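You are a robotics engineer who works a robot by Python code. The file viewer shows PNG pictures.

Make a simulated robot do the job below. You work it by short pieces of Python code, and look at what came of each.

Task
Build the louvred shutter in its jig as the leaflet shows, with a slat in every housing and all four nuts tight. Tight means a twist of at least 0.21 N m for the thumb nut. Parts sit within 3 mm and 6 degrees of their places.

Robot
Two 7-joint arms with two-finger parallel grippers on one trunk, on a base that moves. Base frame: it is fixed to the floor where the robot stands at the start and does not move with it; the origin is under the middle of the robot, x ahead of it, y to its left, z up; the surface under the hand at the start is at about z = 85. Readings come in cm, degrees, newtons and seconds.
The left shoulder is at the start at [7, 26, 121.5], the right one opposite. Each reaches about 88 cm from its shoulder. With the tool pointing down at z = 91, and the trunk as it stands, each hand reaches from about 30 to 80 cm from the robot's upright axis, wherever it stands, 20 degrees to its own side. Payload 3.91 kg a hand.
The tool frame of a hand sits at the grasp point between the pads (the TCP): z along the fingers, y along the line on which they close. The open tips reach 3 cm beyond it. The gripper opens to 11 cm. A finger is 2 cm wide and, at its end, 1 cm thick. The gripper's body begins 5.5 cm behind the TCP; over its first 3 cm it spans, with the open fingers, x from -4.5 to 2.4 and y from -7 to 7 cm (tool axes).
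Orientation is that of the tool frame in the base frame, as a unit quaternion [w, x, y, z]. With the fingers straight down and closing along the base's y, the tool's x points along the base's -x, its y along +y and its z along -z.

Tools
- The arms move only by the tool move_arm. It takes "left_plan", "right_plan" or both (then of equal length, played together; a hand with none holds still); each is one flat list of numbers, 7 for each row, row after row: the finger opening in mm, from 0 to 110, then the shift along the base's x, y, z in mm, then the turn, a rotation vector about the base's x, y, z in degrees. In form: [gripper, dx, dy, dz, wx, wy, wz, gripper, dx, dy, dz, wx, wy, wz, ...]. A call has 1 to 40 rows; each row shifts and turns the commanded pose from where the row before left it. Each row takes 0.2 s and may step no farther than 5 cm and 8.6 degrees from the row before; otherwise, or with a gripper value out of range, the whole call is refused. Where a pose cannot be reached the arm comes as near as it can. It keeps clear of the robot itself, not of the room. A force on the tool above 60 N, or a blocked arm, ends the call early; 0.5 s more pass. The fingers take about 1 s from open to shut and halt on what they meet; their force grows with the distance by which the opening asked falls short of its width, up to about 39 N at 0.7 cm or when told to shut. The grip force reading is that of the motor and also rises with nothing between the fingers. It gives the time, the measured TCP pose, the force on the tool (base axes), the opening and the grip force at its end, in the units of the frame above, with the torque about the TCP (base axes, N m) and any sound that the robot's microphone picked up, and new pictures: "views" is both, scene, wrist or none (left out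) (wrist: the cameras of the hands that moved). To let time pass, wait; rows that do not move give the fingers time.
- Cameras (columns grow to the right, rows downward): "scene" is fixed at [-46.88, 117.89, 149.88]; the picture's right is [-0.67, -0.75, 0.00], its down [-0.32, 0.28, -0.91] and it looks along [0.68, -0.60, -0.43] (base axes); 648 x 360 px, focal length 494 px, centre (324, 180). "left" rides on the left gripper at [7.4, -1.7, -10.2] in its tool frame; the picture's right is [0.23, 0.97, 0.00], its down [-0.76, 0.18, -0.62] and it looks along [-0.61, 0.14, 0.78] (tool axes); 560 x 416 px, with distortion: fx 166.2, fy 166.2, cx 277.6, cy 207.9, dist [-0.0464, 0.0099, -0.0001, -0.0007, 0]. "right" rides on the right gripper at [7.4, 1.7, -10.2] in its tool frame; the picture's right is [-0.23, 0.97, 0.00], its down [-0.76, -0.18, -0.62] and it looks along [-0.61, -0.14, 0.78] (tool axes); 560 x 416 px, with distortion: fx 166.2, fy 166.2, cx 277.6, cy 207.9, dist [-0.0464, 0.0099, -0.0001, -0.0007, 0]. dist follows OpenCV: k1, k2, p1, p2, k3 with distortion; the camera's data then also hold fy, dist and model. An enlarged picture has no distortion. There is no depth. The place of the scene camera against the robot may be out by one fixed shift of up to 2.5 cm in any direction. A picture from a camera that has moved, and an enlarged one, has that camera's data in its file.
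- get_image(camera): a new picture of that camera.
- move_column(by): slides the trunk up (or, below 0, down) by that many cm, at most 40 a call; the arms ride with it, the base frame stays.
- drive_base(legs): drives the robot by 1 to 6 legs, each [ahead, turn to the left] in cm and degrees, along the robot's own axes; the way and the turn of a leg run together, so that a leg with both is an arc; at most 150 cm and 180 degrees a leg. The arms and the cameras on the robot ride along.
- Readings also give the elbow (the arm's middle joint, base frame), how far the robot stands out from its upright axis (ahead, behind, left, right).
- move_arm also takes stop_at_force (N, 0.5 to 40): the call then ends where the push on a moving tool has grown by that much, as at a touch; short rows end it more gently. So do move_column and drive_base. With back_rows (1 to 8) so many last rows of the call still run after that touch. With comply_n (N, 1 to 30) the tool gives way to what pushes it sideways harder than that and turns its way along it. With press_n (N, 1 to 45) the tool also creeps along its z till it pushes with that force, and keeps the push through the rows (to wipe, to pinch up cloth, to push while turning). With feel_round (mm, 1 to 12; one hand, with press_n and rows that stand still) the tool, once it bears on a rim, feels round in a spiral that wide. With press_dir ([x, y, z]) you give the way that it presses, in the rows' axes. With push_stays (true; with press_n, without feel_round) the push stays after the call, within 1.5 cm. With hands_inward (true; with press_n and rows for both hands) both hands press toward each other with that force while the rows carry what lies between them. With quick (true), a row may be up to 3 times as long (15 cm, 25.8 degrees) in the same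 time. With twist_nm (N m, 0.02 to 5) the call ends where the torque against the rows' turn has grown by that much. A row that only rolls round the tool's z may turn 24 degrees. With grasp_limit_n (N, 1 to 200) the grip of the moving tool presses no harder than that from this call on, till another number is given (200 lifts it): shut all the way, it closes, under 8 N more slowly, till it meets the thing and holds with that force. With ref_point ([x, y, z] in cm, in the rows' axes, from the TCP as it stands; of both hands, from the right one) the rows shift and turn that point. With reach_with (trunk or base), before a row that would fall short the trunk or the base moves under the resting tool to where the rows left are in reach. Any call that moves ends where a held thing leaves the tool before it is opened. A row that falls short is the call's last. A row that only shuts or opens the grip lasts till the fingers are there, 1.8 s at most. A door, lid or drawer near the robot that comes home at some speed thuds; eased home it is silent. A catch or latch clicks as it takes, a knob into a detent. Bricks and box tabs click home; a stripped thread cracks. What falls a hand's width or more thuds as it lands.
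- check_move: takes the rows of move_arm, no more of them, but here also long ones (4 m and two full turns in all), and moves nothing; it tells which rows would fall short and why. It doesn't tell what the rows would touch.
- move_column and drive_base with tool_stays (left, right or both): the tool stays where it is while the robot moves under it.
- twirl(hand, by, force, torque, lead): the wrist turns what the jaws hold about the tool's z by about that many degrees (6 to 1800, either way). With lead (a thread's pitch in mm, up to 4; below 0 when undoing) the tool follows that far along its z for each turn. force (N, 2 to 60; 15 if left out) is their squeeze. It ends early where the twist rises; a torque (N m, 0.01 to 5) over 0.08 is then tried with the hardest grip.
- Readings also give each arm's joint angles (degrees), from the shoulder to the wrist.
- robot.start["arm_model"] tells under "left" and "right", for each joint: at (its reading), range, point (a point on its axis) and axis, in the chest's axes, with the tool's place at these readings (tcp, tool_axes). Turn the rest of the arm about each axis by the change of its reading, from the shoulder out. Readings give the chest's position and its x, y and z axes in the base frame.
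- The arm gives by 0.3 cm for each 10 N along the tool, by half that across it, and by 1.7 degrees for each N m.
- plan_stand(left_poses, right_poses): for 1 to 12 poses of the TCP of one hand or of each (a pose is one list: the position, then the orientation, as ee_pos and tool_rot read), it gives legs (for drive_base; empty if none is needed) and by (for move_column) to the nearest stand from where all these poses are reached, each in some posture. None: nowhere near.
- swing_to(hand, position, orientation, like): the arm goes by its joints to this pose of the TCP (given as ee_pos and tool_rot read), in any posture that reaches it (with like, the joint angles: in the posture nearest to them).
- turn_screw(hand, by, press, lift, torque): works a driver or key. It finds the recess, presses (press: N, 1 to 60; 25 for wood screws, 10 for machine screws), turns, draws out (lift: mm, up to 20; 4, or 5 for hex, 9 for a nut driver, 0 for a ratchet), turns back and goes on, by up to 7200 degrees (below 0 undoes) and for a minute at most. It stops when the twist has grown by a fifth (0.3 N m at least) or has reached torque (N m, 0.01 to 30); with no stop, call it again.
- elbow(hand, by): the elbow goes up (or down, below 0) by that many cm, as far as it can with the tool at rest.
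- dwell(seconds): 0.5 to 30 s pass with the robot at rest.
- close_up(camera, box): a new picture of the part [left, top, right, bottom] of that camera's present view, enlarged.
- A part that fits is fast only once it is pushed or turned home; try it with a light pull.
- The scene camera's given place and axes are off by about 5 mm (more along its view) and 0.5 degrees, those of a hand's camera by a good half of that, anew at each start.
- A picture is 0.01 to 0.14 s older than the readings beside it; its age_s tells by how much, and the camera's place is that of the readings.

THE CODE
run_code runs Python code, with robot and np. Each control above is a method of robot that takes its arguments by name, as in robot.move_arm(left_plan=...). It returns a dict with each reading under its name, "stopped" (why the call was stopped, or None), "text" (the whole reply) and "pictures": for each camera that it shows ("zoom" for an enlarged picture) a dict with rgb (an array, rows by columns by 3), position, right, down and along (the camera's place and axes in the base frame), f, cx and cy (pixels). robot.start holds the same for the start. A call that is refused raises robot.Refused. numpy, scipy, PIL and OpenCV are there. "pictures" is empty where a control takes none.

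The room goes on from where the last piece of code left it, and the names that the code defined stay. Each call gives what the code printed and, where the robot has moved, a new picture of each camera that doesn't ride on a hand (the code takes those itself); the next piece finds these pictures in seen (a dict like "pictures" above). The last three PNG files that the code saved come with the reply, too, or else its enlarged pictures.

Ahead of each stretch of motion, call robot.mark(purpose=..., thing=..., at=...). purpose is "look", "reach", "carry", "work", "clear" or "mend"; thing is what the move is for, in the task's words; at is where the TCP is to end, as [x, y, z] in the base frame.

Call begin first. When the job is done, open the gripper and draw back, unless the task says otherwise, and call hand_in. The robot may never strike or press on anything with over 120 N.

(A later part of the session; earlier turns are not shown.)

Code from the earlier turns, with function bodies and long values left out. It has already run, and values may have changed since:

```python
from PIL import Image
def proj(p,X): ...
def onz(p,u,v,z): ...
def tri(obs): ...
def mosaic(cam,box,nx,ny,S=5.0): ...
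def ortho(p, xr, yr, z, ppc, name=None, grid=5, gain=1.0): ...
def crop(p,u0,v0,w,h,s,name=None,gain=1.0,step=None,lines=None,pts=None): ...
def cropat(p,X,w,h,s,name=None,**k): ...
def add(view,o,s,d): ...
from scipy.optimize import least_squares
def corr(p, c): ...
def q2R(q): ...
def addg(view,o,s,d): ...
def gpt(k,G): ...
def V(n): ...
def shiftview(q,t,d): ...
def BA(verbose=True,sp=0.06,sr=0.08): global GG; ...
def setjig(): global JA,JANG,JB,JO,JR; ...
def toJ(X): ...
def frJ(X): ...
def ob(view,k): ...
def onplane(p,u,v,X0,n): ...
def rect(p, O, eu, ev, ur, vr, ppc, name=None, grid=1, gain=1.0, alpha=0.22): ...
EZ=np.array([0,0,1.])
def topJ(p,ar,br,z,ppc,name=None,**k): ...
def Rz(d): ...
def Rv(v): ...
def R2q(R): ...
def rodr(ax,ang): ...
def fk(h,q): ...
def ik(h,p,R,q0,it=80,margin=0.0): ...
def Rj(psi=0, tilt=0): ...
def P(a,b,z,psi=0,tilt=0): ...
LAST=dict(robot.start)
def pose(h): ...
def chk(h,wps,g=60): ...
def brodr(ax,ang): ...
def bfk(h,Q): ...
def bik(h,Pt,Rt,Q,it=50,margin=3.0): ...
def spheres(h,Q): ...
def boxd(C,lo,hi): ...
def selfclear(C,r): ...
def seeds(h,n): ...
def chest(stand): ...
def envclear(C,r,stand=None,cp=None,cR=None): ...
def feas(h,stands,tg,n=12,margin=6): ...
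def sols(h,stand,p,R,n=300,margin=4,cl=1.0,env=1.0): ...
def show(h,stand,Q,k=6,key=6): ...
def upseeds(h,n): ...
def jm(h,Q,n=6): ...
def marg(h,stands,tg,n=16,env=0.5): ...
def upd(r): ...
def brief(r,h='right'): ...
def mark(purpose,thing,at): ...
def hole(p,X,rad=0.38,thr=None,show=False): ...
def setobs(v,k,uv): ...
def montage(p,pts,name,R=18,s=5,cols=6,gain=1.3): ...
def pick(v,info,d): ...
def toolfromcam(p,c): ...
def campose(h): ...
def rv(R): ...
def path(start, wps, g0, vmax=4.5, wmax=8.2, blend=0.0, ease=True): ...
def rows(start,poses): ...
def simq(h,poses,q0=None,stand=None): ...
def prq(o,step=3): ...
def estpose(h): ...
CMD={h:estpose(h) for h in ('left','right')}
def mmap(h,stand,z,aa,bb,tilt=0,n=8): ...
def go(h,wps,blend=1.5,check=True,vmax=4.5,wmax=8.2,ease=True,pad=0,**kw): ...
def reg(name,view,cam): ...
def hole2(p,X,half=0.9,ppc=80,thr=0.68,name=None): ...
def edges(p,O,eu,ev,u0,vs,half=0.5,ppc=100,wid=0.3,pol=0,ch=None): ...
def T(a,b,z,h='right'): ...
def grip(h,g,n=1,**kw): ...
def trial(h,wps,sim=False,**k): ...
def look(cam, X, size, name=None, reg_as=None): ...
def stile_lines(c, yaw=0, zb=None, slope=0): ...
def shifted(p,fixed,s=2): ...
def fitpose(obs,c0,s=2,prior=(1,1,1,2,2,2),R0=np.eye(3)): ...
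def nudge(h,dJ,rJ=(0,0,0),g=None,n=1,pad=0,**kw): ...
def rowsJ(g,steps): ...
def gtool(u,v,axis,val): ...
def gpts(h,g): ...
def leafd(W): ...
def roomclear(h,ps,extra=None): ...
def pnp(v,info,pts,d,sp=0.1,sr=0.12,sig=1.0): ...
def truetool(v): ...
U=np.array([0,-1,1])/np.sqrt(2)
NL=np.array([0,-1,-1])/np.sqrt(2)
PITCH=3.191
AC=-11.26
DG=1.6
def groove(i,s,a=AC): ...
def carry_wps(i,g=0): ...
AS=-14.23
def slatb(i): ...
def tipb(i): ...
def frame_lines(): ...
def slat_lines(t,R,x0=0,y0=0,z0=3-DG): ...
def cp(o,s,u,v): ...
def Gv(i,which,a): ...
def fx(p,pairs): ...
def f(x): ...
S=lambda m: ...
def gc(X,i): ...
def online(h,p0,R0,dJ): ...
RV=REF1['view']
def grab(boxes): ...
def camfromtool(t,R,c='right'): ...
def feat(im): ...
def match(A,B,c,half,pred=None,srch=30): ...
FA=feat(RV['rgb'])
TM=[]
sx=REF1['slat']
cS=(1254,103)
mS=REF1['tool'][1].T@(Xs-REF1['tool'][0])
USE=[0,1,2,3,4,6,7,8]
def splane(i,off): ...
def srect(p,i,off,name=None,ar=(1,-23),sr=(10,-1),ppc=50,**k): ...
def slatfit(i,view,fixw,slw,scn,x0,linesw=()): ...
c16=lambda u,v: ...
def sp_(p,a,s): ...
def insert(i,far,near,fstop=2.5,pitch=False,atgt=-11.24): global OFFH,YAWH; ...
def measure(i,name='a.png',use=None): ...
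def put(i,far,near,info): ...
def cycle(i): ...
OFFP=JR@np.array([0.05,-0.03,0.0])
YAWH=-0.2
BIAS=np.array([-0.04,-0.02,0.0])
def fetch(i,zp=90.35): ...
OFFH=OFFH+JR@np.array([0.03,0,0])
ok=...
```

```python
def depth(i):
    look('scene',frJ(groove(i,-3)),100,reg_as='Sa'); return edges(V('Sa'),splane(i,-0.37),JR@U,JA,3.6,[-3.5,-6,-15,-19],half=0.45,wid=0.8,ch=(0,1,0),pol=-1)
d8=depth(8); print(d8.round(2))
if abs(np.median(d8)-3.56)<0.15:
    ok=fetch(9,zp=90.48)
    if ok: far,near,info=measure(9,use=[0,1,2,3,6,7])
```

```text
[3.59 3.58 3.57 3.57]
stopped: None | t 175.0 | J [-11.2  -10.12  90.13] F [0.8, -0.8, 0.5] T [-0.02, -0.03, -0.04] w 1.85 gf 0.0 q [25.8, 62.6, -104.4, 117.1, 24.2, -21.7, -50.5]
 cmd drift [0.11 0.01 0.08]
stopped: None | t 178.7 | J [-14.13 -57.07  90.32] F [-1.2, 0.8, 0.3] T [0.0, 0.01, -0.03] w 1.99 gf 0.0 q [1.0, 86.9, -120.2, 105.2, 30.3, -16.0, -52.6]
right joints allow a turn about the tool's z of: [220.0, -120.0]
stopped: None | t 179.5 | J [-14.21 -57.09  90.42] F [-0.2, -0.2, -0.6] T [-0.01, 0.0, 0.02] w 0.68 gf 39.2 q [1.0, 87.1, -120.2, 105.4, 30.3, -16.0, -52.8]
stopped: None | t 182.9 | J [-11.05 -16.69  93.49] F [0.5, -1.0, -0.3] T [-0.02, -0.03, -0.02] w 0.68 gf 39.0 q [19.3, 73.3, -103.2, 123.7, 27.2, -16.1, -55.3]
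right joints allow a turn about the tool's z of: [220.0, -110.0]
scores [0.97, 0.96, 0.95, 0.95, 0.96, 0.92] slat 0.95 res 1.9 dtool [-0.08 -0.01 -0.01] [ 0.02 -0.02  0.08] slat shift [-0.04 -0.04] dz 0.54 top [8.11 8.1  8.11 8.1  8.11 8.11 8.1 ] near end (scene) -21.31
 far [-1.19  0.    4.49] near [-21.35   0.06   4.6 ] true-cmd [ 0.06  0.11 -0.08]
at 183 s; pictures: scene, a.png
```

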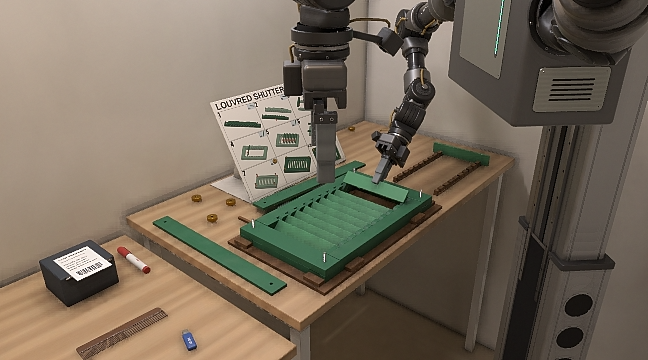

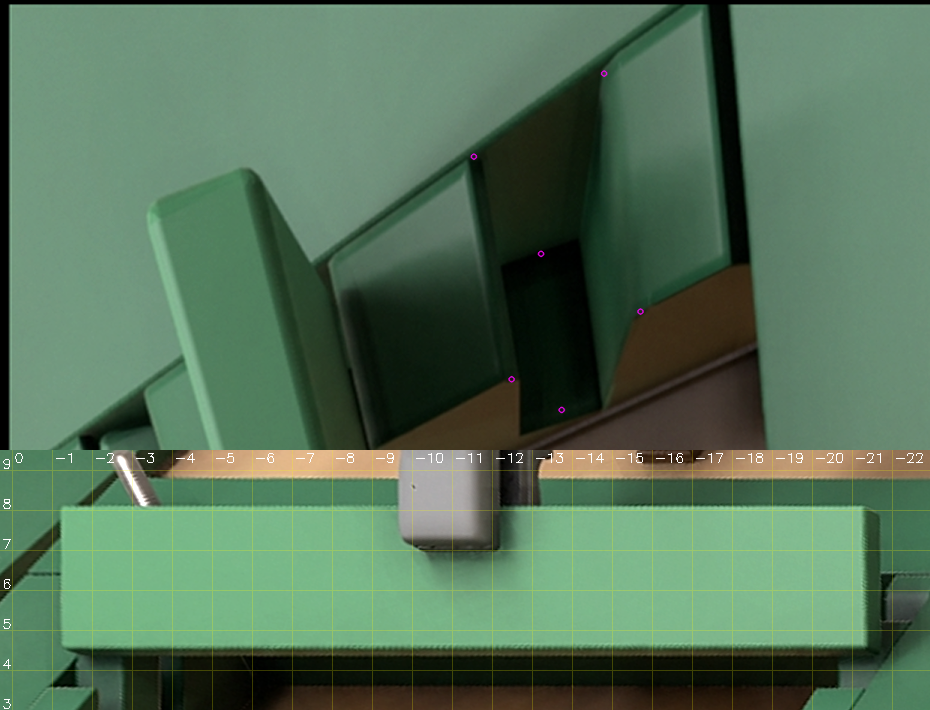

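```python
left=insert(9,far-[0,0.03,0],near-[0,0.05,0])
print(depth(9).round(2))
look('scene',frJ([-11,-13,89]),130,reg_as='Sa'); crop(V('Sa'),0,0,648,360,1.5,'c.png',gain=1.3)
look('scene',frJ([-14,-60,88]),100,reg_as='Sb'); rect(V('Sb'),frJ([0,slatb(10)+0.37,0]),JA,EZ,(-2,-26),(90,84.5),50,'b.png',gain=1.3);
```

```text
corr a 0.03 n 0.01 turn -0.09 pitch 0.00 s 4.55
stopped: stopped in row 14 (right hand): the force on the tool changed by as much as was asked; the commanded pose now lies on the row's line, as far along as the tool got | t 186.2 | J [-11.32 -13.52  90.33] F [0.5, -0.3, -0.2] T [0.02, -0.06, 0.12] w 0.68 gf 39.2 q [20.1, 66.6, -101.6, 118.0, 25.7, -18.0, -53.1]
s left 0.08
[3.61 3.6  3.58 3.57]
at 186 s; pictures: scene, c.png, b.png
```

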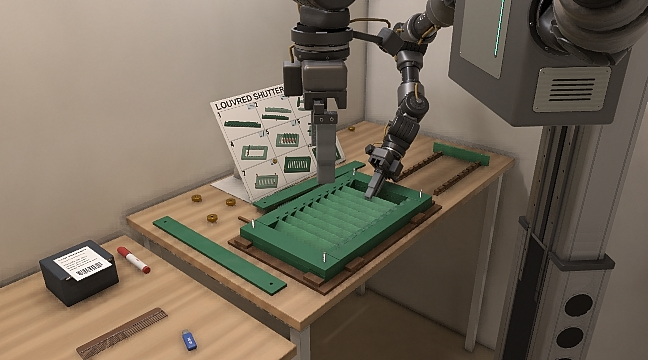

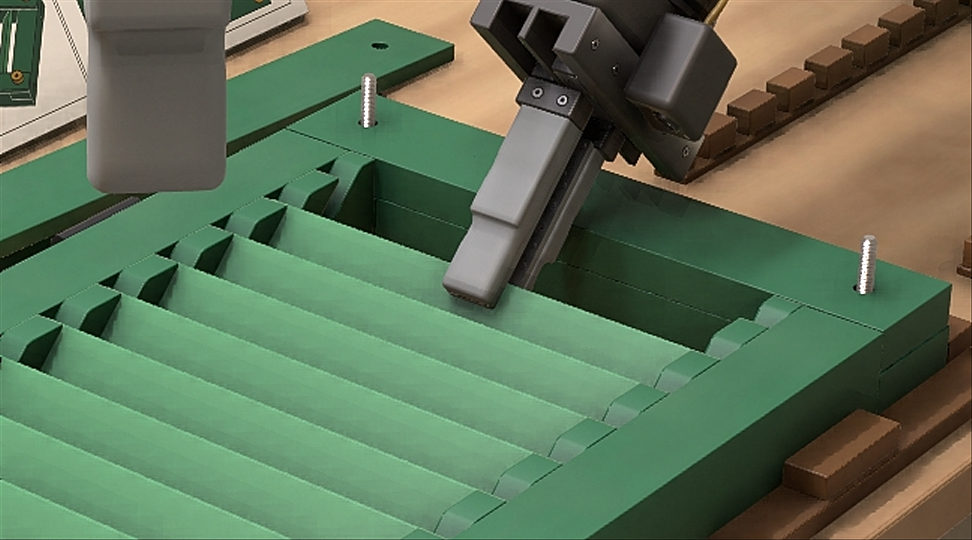

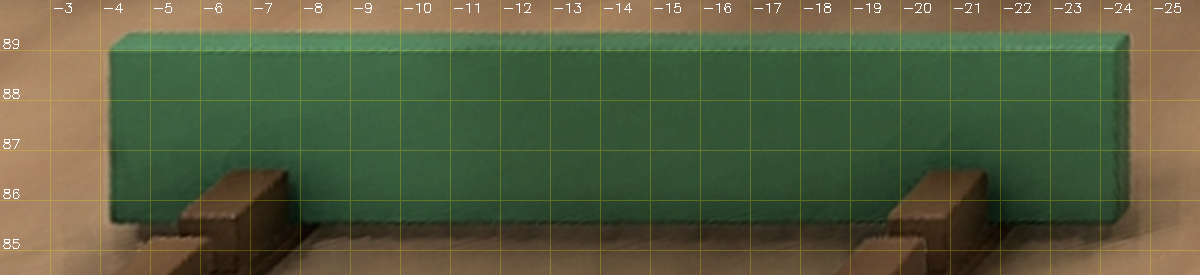

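```python
print(AC,AS,DG,OFFP@JR,OFFH@JR,YAWH,BIAS,sx,mS, PITCH)
print([ (np.round(c,0),half,toJ(X).round(2)) for c,half,X in TM])
p=robot.get_image(camera='scene')['pictures']['scene']; Image.fromarray(np.asarray(p['rgb']).astype(np.uint8)).resize((1296,720)).save('s.png')
p=robot.get_image(camera='right')['pictures']['right']; Image.fromarray(np.asarray(p['rgb']).astype(np.uint8)).resize((1120,832)).save('r.png')
z=look('scene',frJ([-11,-12,88]),120,reg_as='Sa'); Image.fromarray(np.asarray(z['rgb']).astype(np.uint8)).save('z.png')
```

```text
-11.26 -14.23 1.6 [ 0.05 -0.03  0.  ] [ 0.06610494 -0.03176218  0.03823782] -0.20237694236758685 [-0.04 -0.02  0.  ] [ 0.08077787  0.05147987  1.2548024  -0.02743768 -0.0639588  -0.16243992] [10.07509117  0.04574863  1.2548024 ] 3.191
[(array([1451,   95]), (22, 22), array([-1.06, 10.32, 89.38])), (array([1475,  244]), (22, 20), array([-2.24, 10.4 , 89.3 ])), (array([1495,  162]), (42, 22), array([-1.06, 12.49, 86.42])), (array([1508,  266]), (42, 14), array([-2.24, 11.92, 87.1 ])), (array([1699,  127]), (24, 24), array([-2.24,  7.2 , 89.38])), (array([1384,  294]), (16, 22), array([-2.24, 12.41, 89.12])), (array([1538,   40]), (20, 22), array([-1.06,  9.12, 89.25])), (array([1561,  199]), (20, 22), array([-2.24,  8.99, 89.34])), (array([1728, 1172]), (34, 22), array([-20.3 ,   9.68,  86.28]))]
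at 186 s; pictures: s.png, r.png, z.png
```

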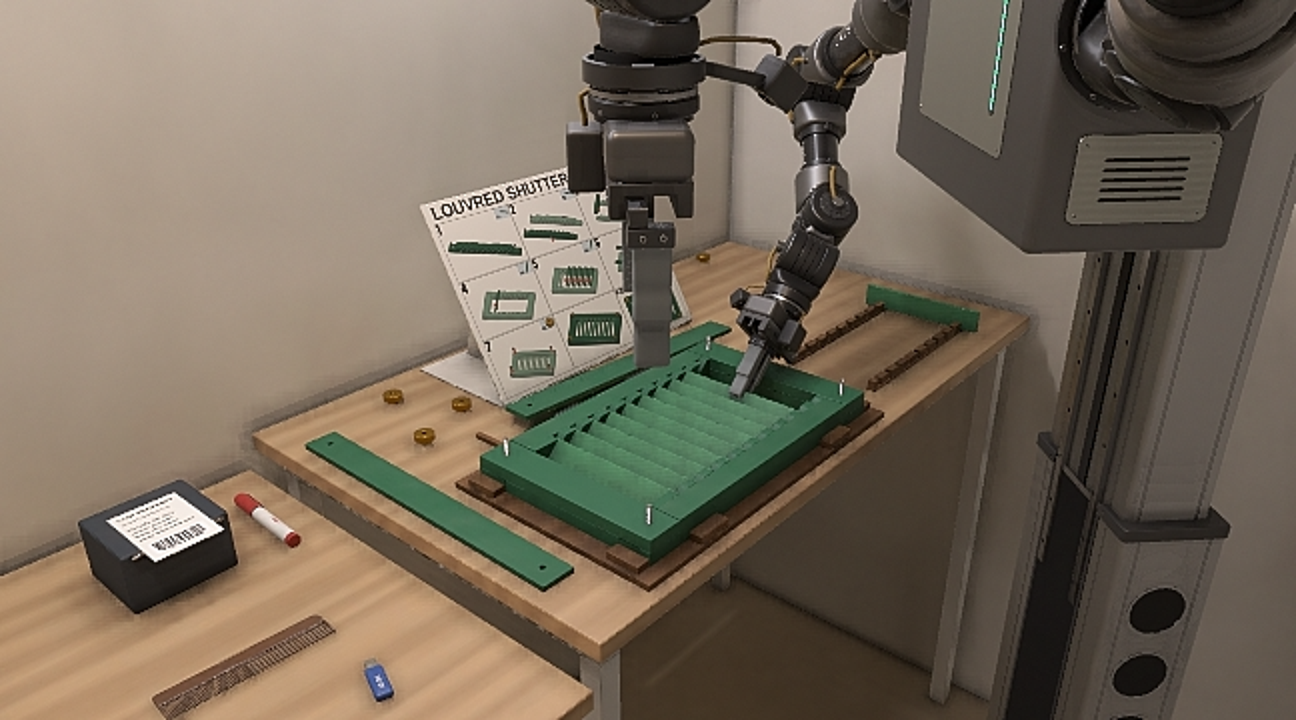

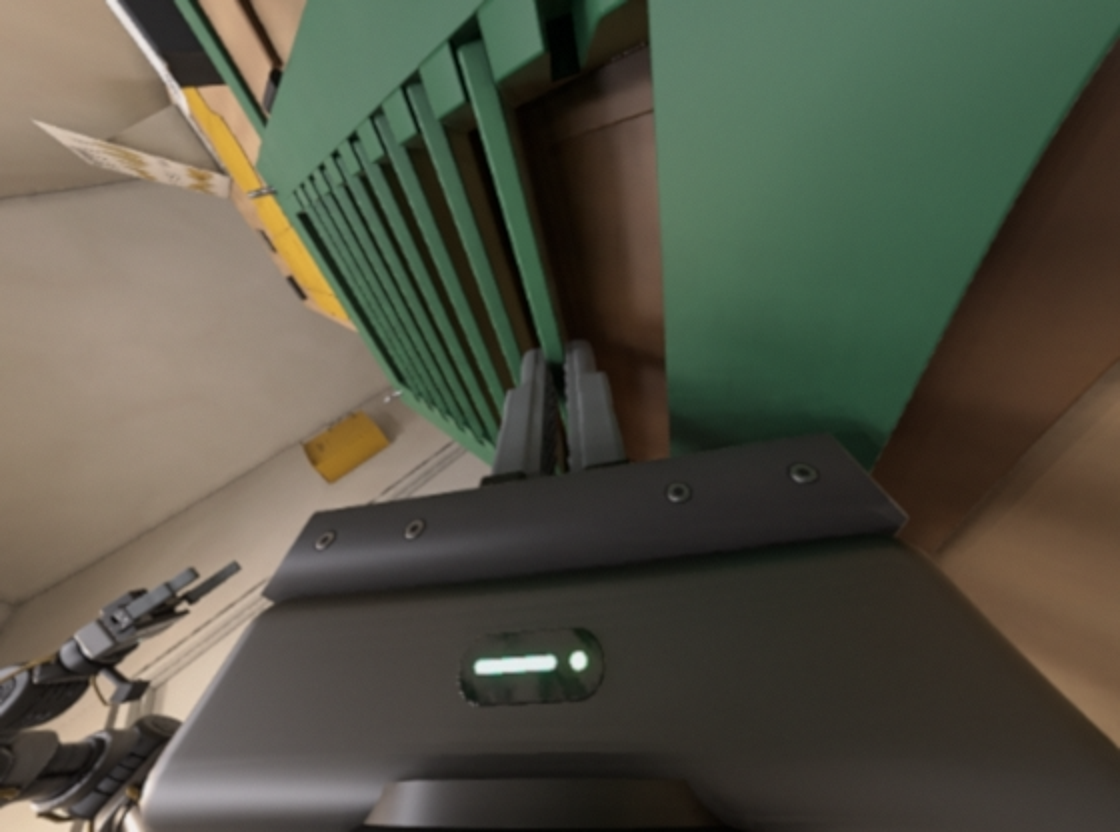

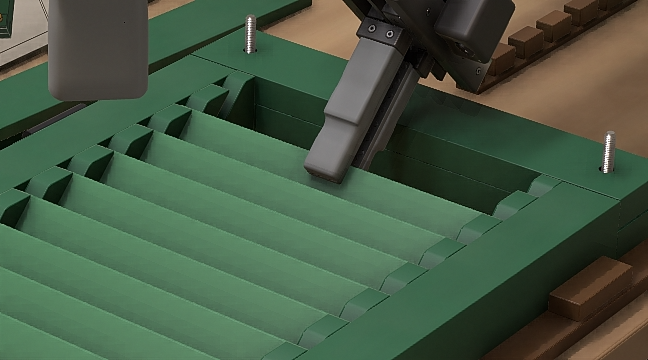

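```python
print(LAST['right_gripper_width'])
i=10; zp=91.1; b=slatb(i); e=zp-90.35
P_=lambda a,b_,z: frJ([a,b_,z])-OFFP; H_=lambda a,b_,z: frJ([a,b_,z])-OFFH
h=groove(i,5.0+e); h2=groove(i,7.0+e); Rh=Rv(JR@(YAWH*U))@Rj(-180,45)
print(h,h2)
w=[(CMD['right'][0]+3.8*JR@U,CMD['right'][1]),(P_(-11.8,-32,94.2),Rj(-180,27)),(P_(AS,b+2,93.7),Rj(-180,0)),(P_(AS,b,zp),Rj(-180)),(P_(AS,b,zp+2.45),Rj(-180)),(P_(AC-0.4,b+7,94.9+e),Rj(-180,9)),(P_(AC-0.2,-40,95.0+e),Rj(-180,27)),(H_(AC,h2[1]-3,95.2+e),Rh),(H_(*h2),Rh),(H_(*h),Rh),(H_(*groove(i,2.9+e)),Rh),(H_(*groove(i,1.6)),Rh)]
print(chk('right',w,g=7)['text'])
print(cS)
```

```text
0.68
[-11.26       -20.54968722  94.05068722] [-11.26       -21.96390078  95.46490078]
every row is in reach
(1254, 103)
at 186 s; pictures: scene
```

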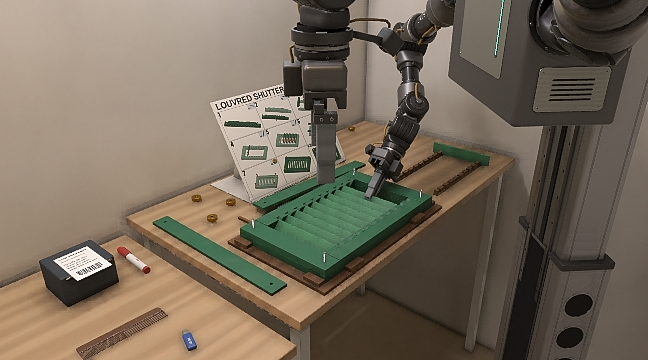

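```python
ok=fetch(10,zp=91.1); print(ok)
if ok:
    v=grab([[215,0,335,89],[290,185,380,252]]); t0,R0=estpose('right'); t0=t0+JR@BIAS
    q=camfromtool(t0,R0); sh=dict(v,**{k:q[k] for k in('position','right','down','along')})
    i=10; pts=[X-JB*PITCH*(i-1) for c,half,X in TM]
    gp=[frJ(np.array([a_,15.70-PITCH*9,86.52])+U*s_+NL*n_) for a_ in(-1.06,-2.24) for s_,n_ in((0,0.45),(0,-0.45),(3.46,-0.47),(4.16,0.49))]
    crop(sh,1130,0,620,380,2,'a.png',gain=1.4,pts=gp)
    print('tool',gc(toJ(t0),10).round(2))
    z=look('scene',frJ(groove(10,1.5)),100,reg_as='Sa'); crop(z,0,0,648,360,2,'z.png',gain=1.3)
    print(depth(9))
```

```text
stopped: None | t 187.0 | J [-11.3  -13.52  90.32] F [-0.3, 0.2, 0.3] T [0.04, 0.03, -0.04] w 1.87 gf 0.1 q [20.1, 66.6, -101.6, 117.9, 25.7, -18.0, -53.1]
 cmd drift [-0.02  0.12 -0.03]
stopped: None | t 190.4 | J [-14.16 -60.31  90.88] F [0.1, -0.2, -0.2] T [0.02, 0.01, 0.0] w 1.97 gf 0.1 q [-5.7, 86.7, -118.3, 100.9, 34.8, -12.4, -51.9]
right joints allow a turn about the tool's z of: [220.0, -120.0]
stopped: None | t 191.2 | J [-14.2  -60.24  91.05] F [1.0, -0.5, 1.4] T [-0.02, 0.02, -0.01] w 0.68 gf 38.6 q [-5.7, 86.8, -118.2, 101.0, 34.8, -12.4, -51.9]
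stopped: None | t 194.6 | J [-11.2  -20.54  93.95] F [-0.9, -0.2, -0.2] T [-0.02, -0.01, 0.0] w 0.68 gf 38.6 q [14.3, 77.0, -102.7, 122.9, 30.2, -10.3, -56.7]
right joints allow a turn about the tool's z of: [230.0, -110.0]
True
tool [-11.25   0.05  10.56]
[3.56650621 3.56693129 3.55306053 3.54994984]
at 195 s; pictures: scene, a.png, z.png
```

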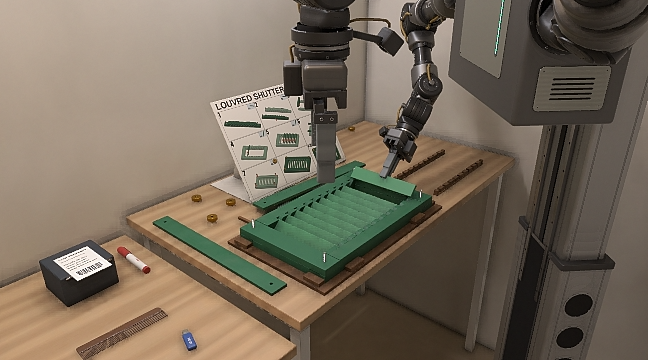

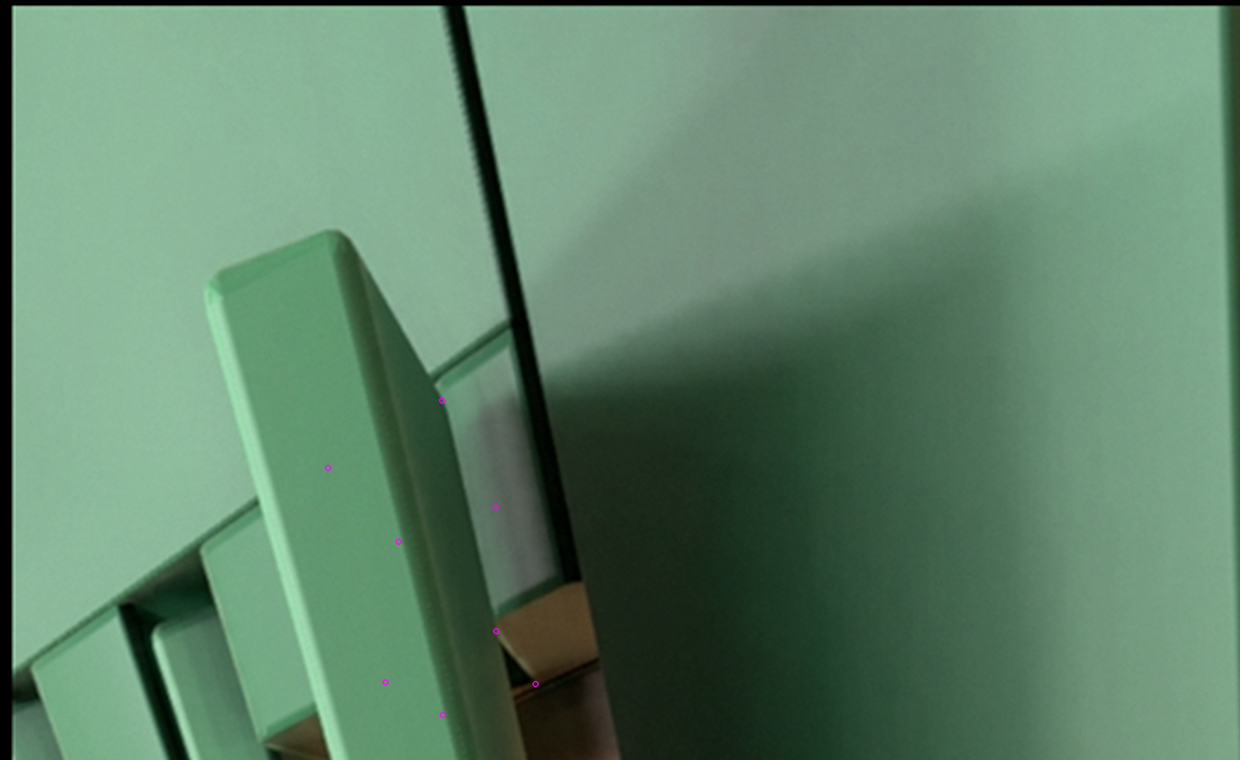

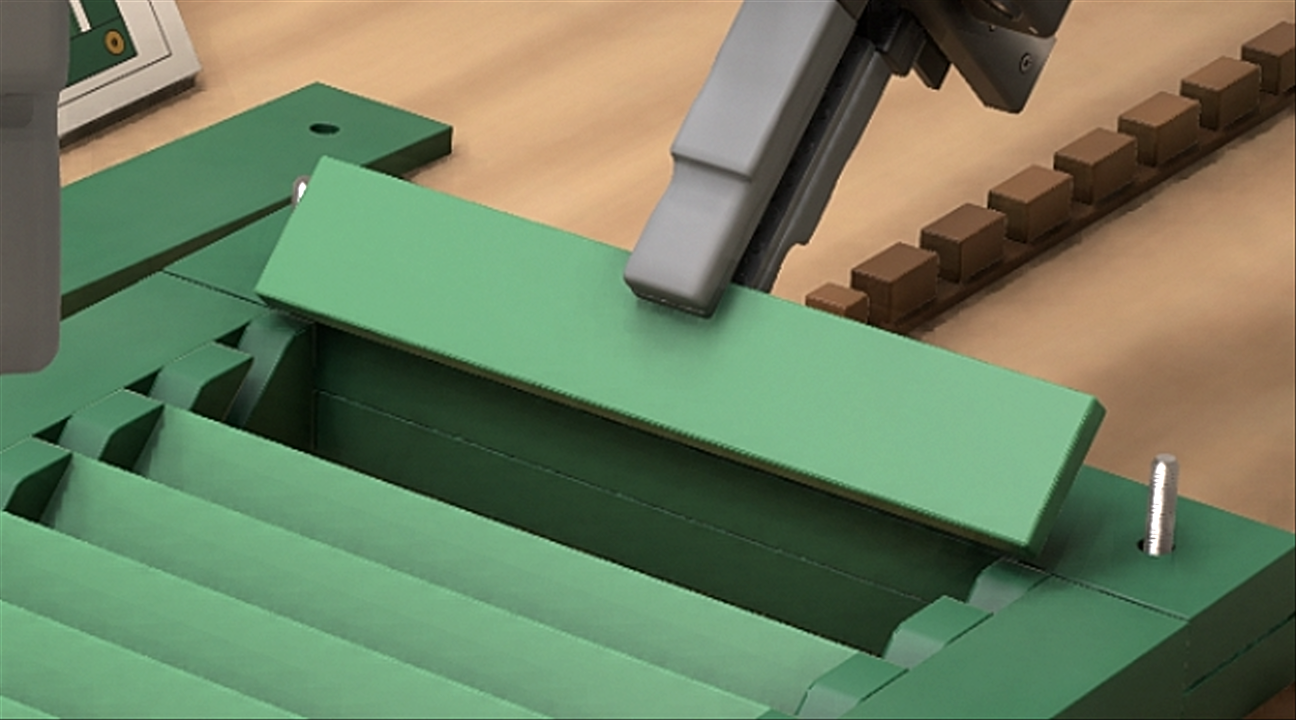

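```python
FB=feat(v['rgb'])
for k,(c,half,X) in enumerate(TM):
  for sh_ in (9,8,7):
    X2=X-JB*PITCH*sh_; pr=proj(q,X2)[0]
    try:
        uv,s=match(FA,FB,c,half,pr,srch=16)
        if s>0.6: print(k,sh_,toJ(X2).round(2),pr.round(1),(uv-pr).round(1),round(s,2))
    except Exception as ex: pass
pr=proj(q,t0+R0@(mS+[0,0,0.75]))[0]; uvS,s=match(FA,FB,cS,(52,30),pr,srch=35); print('slat',pr,uvS,s)
look('scene',frJ(groove(10,1.5)),100,reg_as='Sa'); Sa=V('Sa'); tc=gc(toJ(t0),10); O=splane(10,-0.37+tc[1]+0.05)
av=np.array([-4,-6,-8,-14.5,-16,-18]); st_=edges(Sa,O,JR@U,JA,tc[2]-2.0,av,half=0.7,wid=0.8,ch=(0,1,0),pol=-1); print('top',st_.round(2))
sb_=edges(Sa,O,JR@U,JA,tc[2]-5.5,av,half=0.7,wid=0.8,ch=(0,1,0),pol=1); print('bottom',sb_.round(2))
print('near',edges(Sa,O,JA,JR@U,-21.35,[7.8,7,6],half=0.35,wid=0.6,ch=(0,1,0),pol=1),'far',edges(Sa,O,JA,JR@U,-1.15,[7.8,7,6],half=0.35,wid=0.6,ch=(0,1,0),pol=-1))
rect(Sa,O,JA,JR@U,(0.5,-23.5),(10,3),50,'b.png',gain=1.3)
fx=[frJ(p_) for p_ in ([-1.06,-13.22,89.25],[-2.24,-13.35,89.34],[-1.06,-16.41,89.25],[-2.24,-16.31,89.12],[-1.06,-10.03,89.25],[-1.06,10.32-7*PITCH,89.38],[-2.24,-17.45,89.37])]
crop(sh,1130,90,400,320,3,'a.png',gain=1.4,pts=fx);
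A=crop(dict(rgb=RV['rgb'],**{k:RV[k] for k in RV if k!='rgb'}),1130,0,620,380,2,'c.png',gain=1.4)
```

```text
0 7 [ -1.06 -12.02  89.38] [1190.3  303.6] [ 4.8 -2.8] 0.8
6 8 [ -1.06 -16.41  89.25] [1347.7  197.9] [ 8.6 -6.6] 0.64
6 7 [ -1.06 -13.22  89.25] [1231.6  278.4] [ 3.2 -0.9] 0.73
slat [1270.64955339  127.70103403] [1267.10546642  132.83861551] 0.9185456037521362
top [8.56 8.53 8.54 8.64 8.65 8.64]
bottom [5.02 5.04 5.05 5.09 5.11 5.14]
near [-21.23263208 -21.25535668 -21.26717941] far [-1.05394258 -1.20315544 -1.21943962]
at 195 s; pictures: b.png, a.png, c.png
```

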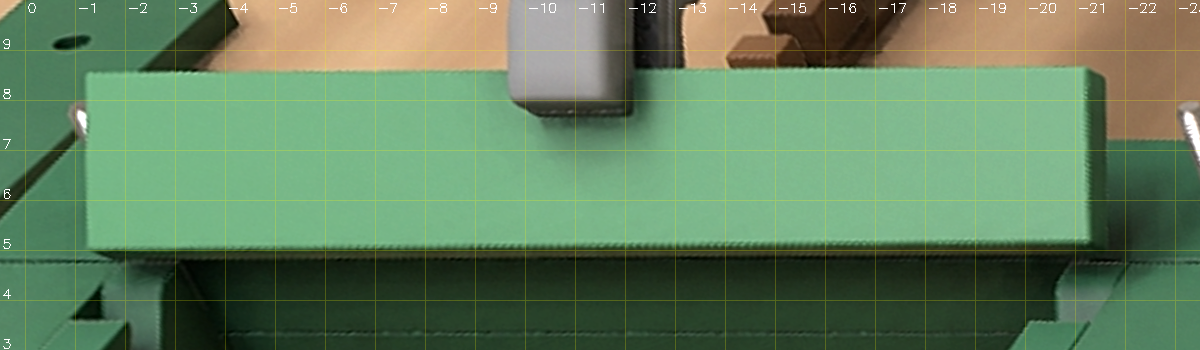

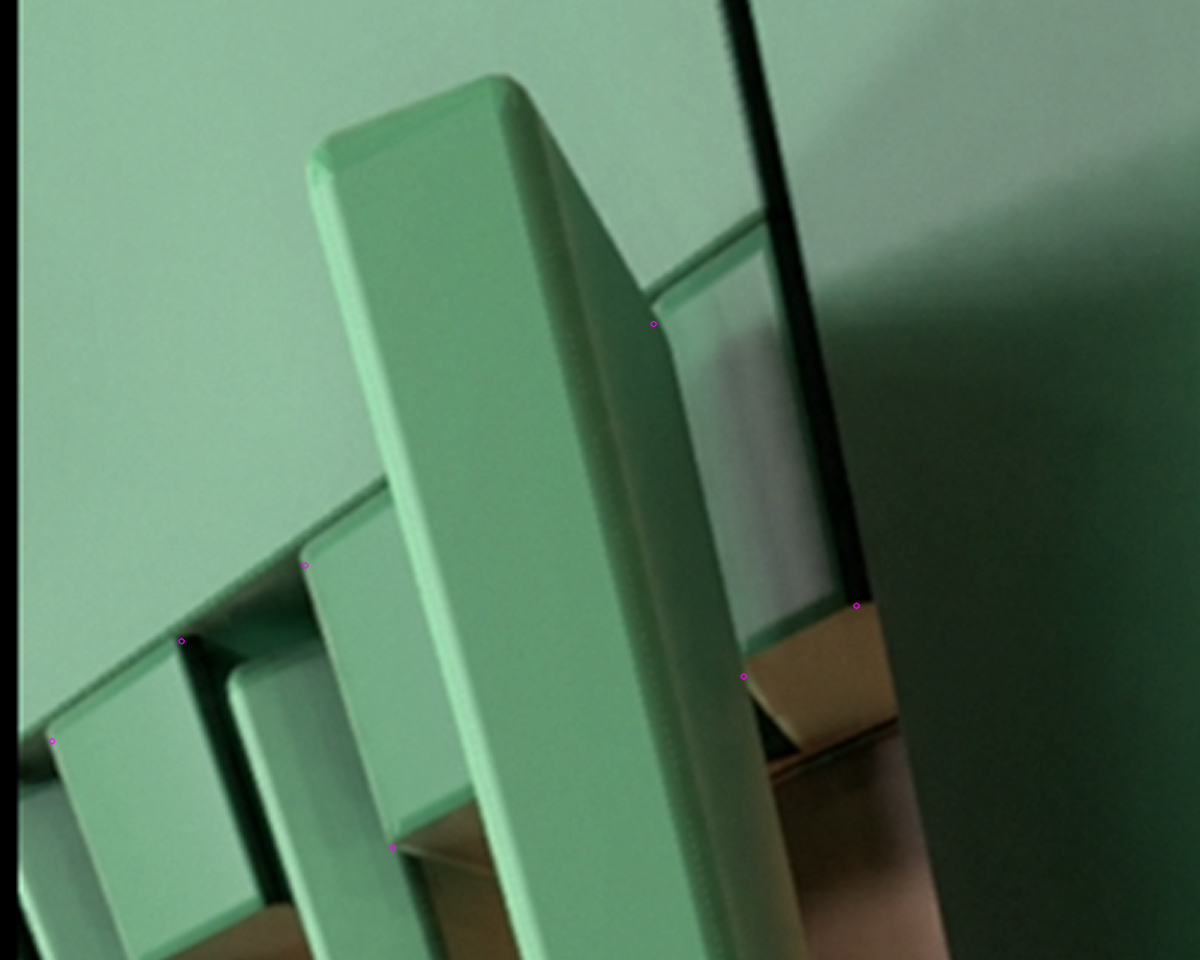

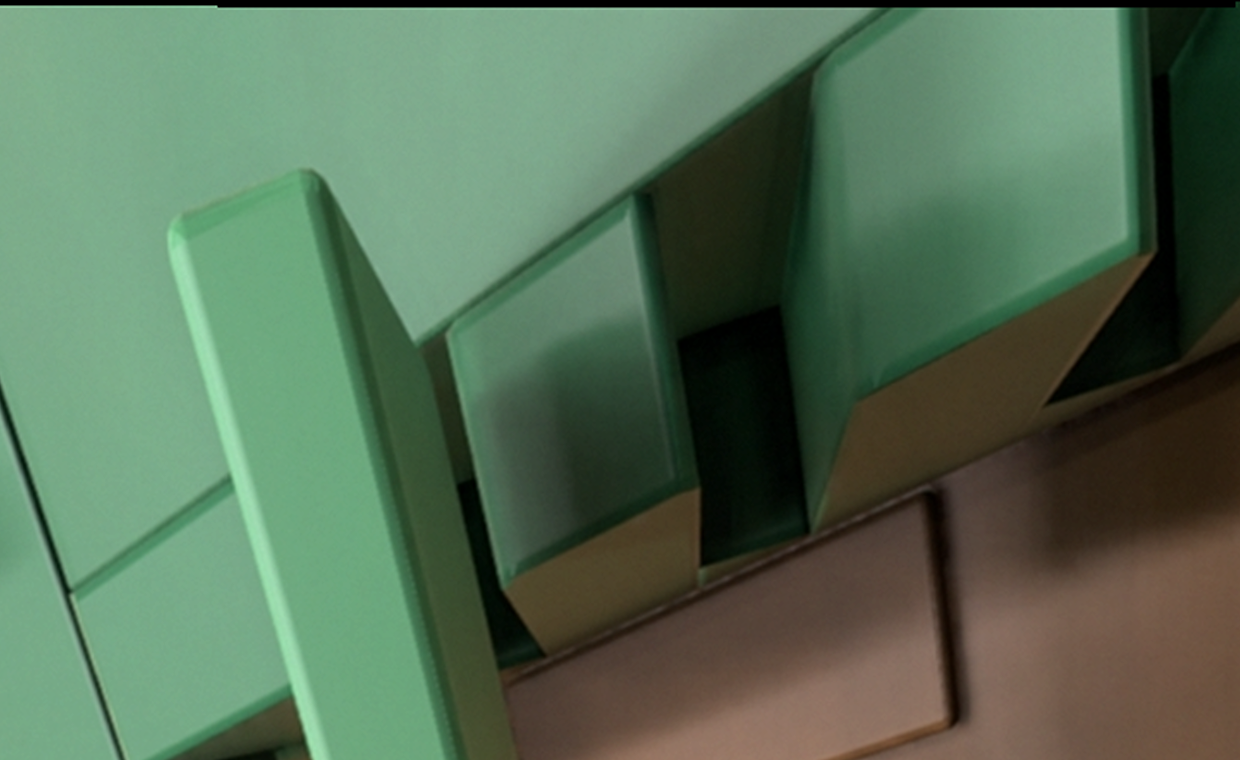

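```python
obs=[(frJ([-1.06,-13.22,89.25]),np.array([1130+303/3,90+557/3])),(frJ([-2.24,-13.35,89.34]),np.array([1130+397/3,90+847/3])),(frJ([-1.06,10.32-7*PITCH,89.38]),np.array([1130+181/3,90+638/3])),(frJ([-2.24,-16.31,89.12]),np.array([1130+746/3,90+678/3]))]
def f(x):
    q_=camfromtool(t0+x[:3],Rv(x[3:])@R0); return np.concatenate([(proj(q_,X)[0]-uv)/1.5 for X,uv in obs]+[x/[.1,.1,.1,.15,.15,.15]])
o=least_squares(f,np.zeros(6),loss='soft_l1'); t,R=t0+o.x[:3],Rv(o.x[3:])@R0; q=camfromtool(t,R)
dz=gc(toJ(t+R@sx[:3]),10)[2]-(8.59-0.03)
dm=R.T@(onplane(q,*uvS,t+R[:,2]*(sx[2]+dz),R[:,2])-t)-mS
S=lambda m,k: gc(toJ(t+R@(sx[:3]+[dm[0],dm[1]*k,dz]+Rv(sx[3:])@np.array(m))),10)
far,near=S((10.08,0,3.5),1),S((-10.08,0,3.5),0); print((o.x[:3]@JR).round(2),dz,dm.round(2),far.round(2),near.round(2))
far0,near0=far-[0,0.03,0],near-[0,0.05,0]
if abs(far0[1])<0.2 and abs(near0[1])<0.2 and abs((far[0]+near[0])/2+11.25)<0.12:
    da=-11.24-((far0[0]+near0[0])/2-11.26)/2; dn=-(far0[1]+near0[1])/2; th=np.degrees((far0[1]-near0[1])/20.16); s0=(far0[2]+near0[2])/2; print(da,dn,th,s0)
    def tcp(sb,thd):
        th_=np.radians(thd); n1=-0.08*thd/7; return U*(sb+5.5*np.cos(th_))+NL*(n1+(3.46-sb)*np.tan(th_)-5.5*np.sin(th_))
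    seq=[(s0,0),(s0-0.15,0),(4.45,0),(4.0,0),(3.55,0),(3.2,0),(3.1,2.5),(3.05,5),(2.95,7),(2.7,7),(2.45,7),(2.2,7)]
    steps=[(tcp(*b_)-tcp(*a_),np.array([-(b_[1]-a_[1]),0,0.])) for a_,b_ in zip(seq,seq[1:])]
    steps[0]=(steps[0][0]+np.array([da,0,0])+dn*NL,th*U)
    mark('carry','slat 10',frJ(np.array([AC,15.70-PITCH*9,86.52])+tcp(2.2,7)))
    r=upd(robot.move_arm(right_plan=rowsJ(0,steps),stop_at_force=3)); brief(r); CMD['right']=estpose('right'); t1,R1=CMD['right']
    print('tool',gc(toJ(t1),10).round(2),'bottom',gc(toJ(t1+5.5*R1[:,2]),10).round(2),'tilt',rv(JR.T@R1@Rj(-180,45).T@JR).round(2))
    z=look('scene',frJ(groove(10,-1)),100,reg_as='Sa'); crop(z,0,0,648,360,2,'z.png',gain=1.3)
    p=robot.close_up(camera='right',box=[200,60,400,208])['pictures']['zoom']; crop(p,0,0,560,416,2,'a.png',gain=1.4)
```

```text
[ 0.01  0.03 -0.01] 0.7211124329257483 [-0.03 -0.04  0.72] [-1.14  0.11  5.01] [-21.29   0.04   5.11]
-0.0025624258107637132 -0.0357835047079962 0.2761277313079018 5.060167912293672
stopped: stopped in row 11 (right hand): the force on the tool changed by as much as was asked; the commanded pose now lies on the row's line, as far along as the tool got | t 197.4 | J [-11.23 -18.36  92.61] F [-0.4, 1.4, -1.0] T [0.03, 0.03, 0.04] w 0.68 gf 38.7 q [18.6, 74.1, -100.6, 124.7, 21.4, -22.3, -53.5]
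tool [-11.27  -0.61   8.1 ] bottom [-11.26   0.06   2.64] tilt [-6.97 -0.06 -0.06]
at 197 s; pictures: scene, z.png, a.png
```

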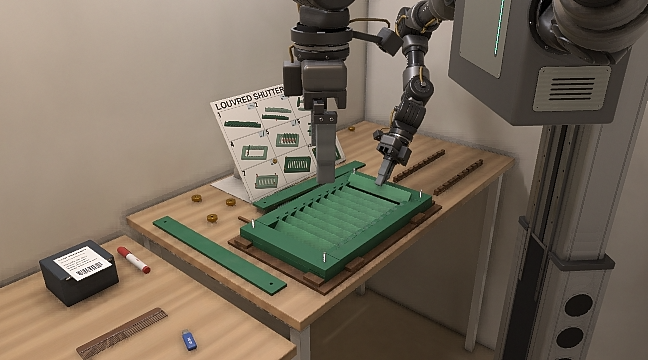

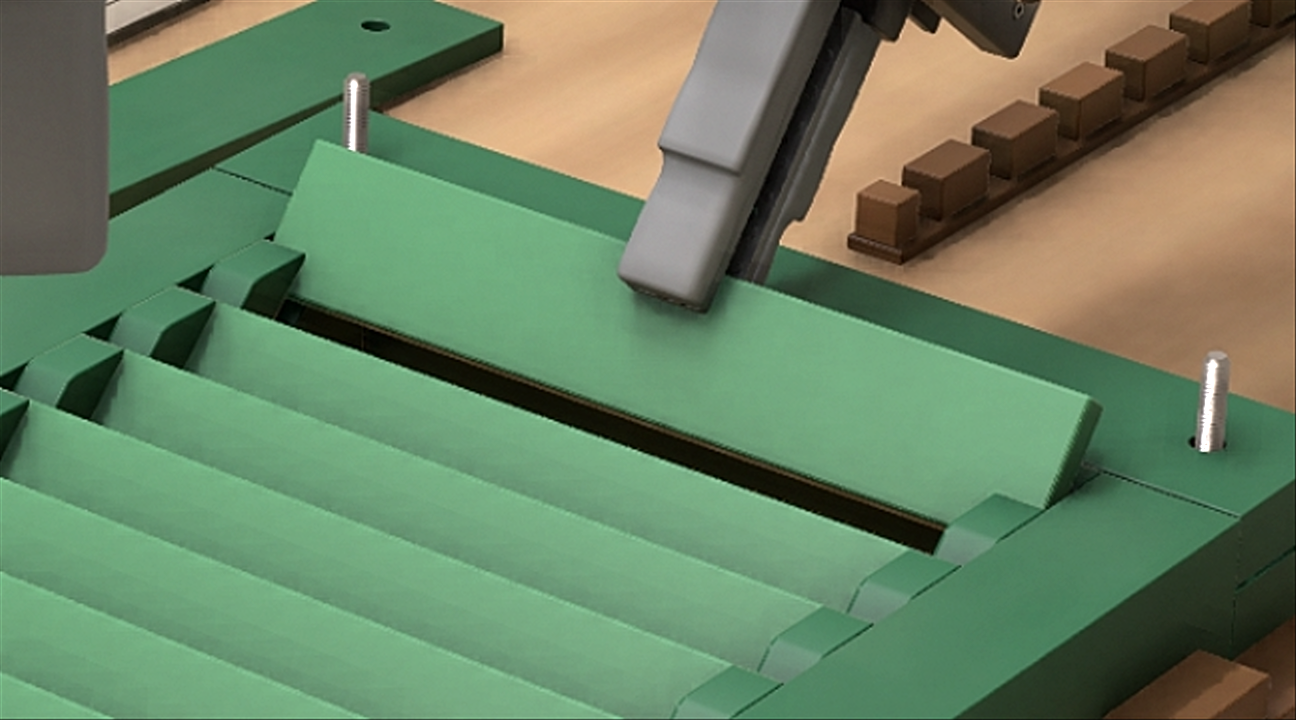

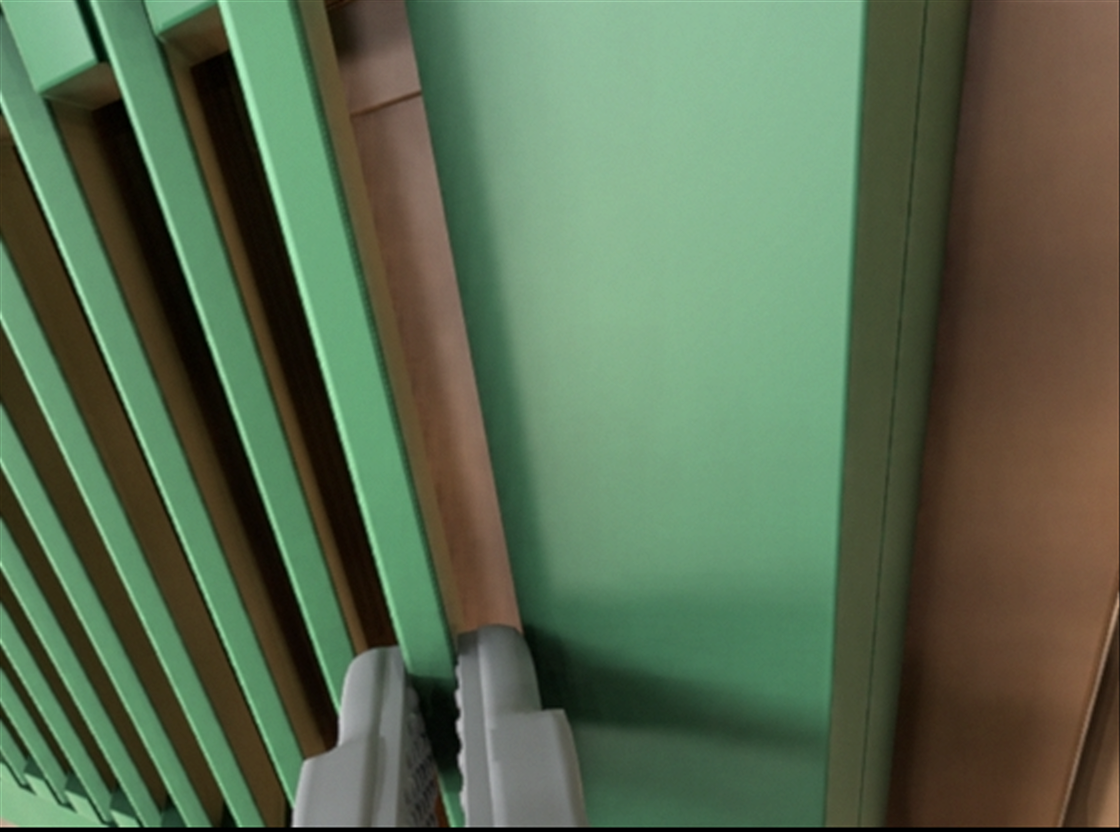

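```python
p0,R0=CMD['right']; ax=-(R0[:,2]@JR)
mark('clear','slat 10',p0+JR@(1.5*ax))
r=nudge('right',-0.18*NL+0.05*ax,g=10.5,pad=2)
if r['right_gripper_width']>0.95:
    r=nudge('right',1.45*ax,n=3)
t1,R1=estpose('right'); print('tool',gc(toJ(t1),10).round(2),'tip',gc(toJ(t1+3*R1[:,2]),10).round(2))
z=look('scene',frJ(groove(10,-1)),100,reg_as='Sb'); crop(z,0,0,648,360,2,'z.png',gain=1.3)
print(depth(10))
rect(V('Sb'),splane(10,-0.37),JA,JR@U,(0.5,-23.5),(9,1),50,'b.png',gain=1.3);
```

```text
stopped: None | t 198.0 | J [-11.36 -18.05  92.74] F [-0.5, 0.1, -0.8] T [-0.02, -0.02, -0.04] w 1.09 gf 0.1 q [18.8, 74.2, -100.5, 125.1, 21.1, -22.6, -53.4]
stopped: None | t 198.9 | J [-11.24 -18.98  93.88] F [-0.1, 0.1, -0.7] T [0.0, -0.04, -0.03] w 1.09 gf 0.1 q [18.2, 76.3, -100.6, 127.0, 21.6, -22.2, -54.1]
tool [-11.3   -1.02   9.51] tip [-11.29  -0.66   6.53]
[3.57110161 3.56695826 3.55697187 3.55358673]
at 199 s; pictures: scene, z.png, b.png
```

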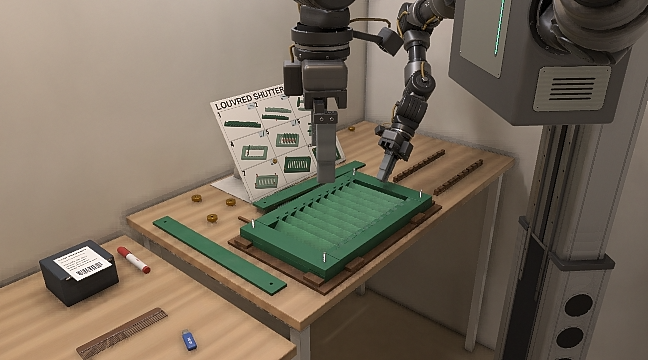

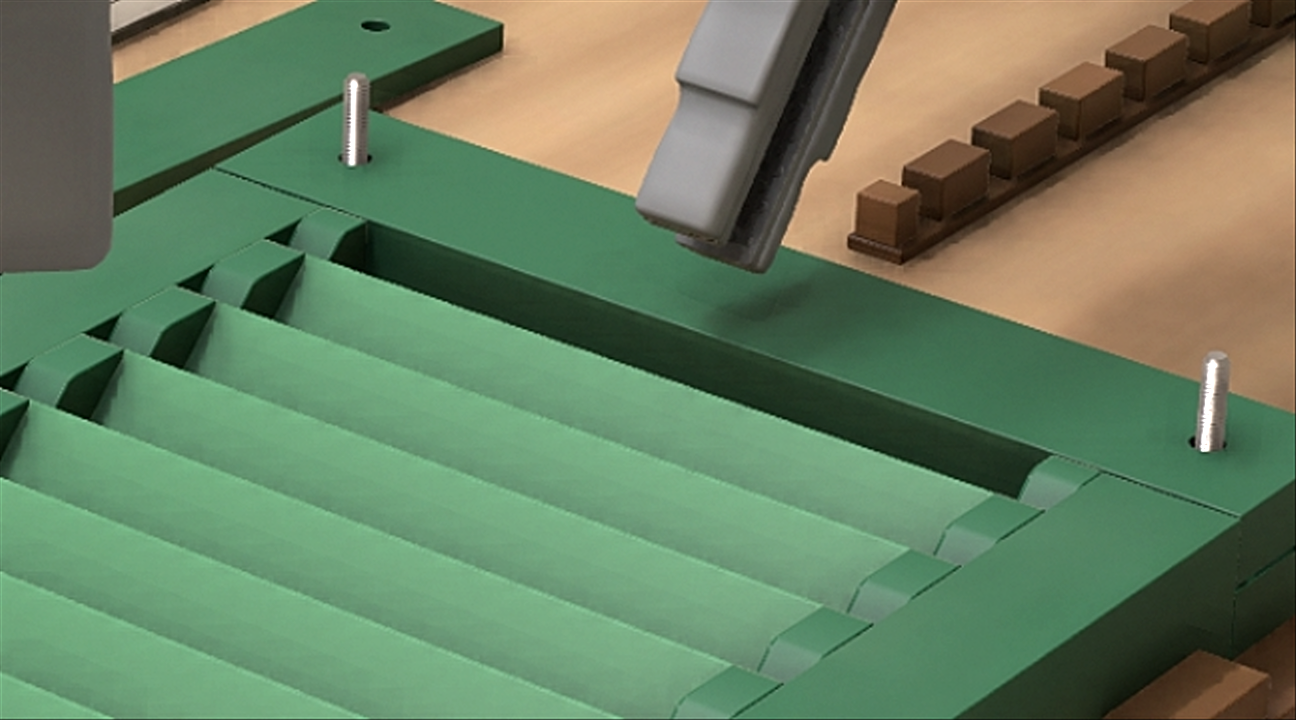

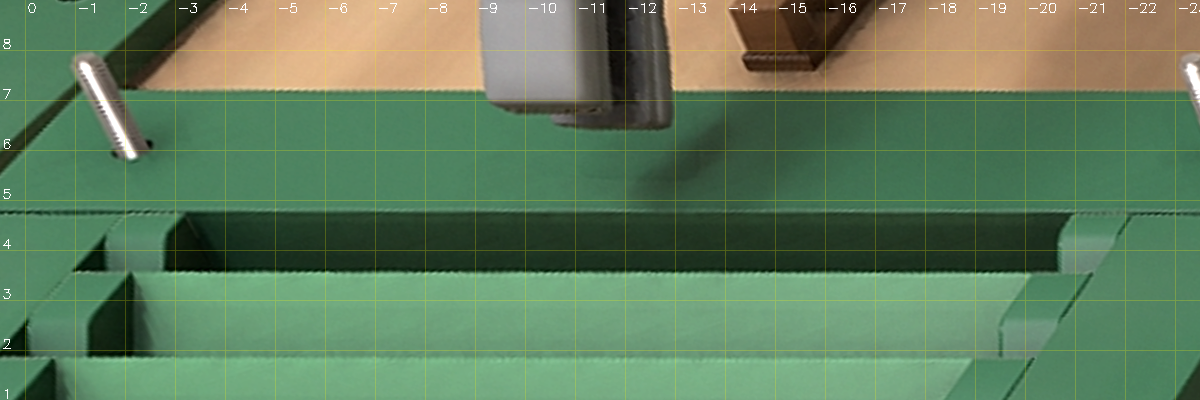

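```python
m=mosaic('scene',[205,80,365,215],2,3,S=6); Image.fromarray(m['rgb']).save('a.png'); reg('SA',m,'scene')
z=look('scene',frJ([9.6,-8,86.5]),108,reg_as='Sb'); crop(z,0,0,648,360,2,'z.png',gain=1.4)
z=look('left',frJ([9.6,-10,86.5]),110,reg_as='La'); crop(z,0,0,560,416,2,'b.png',gain=1.4)
print({k:LAST[k] for k in LAST if 'stand' in k or 'robot' in k or 'trunk' in k})
```

```text
{'trunk travel left (down, up)': [-92.7, 1.3], 'robot x, y, heading': [-2.81, 21.81, 52.3], 'stands out': [50.5, 28.4, 60.4, 69.3]}
at 199 s; pictures: a.png, z.png, b.png
```

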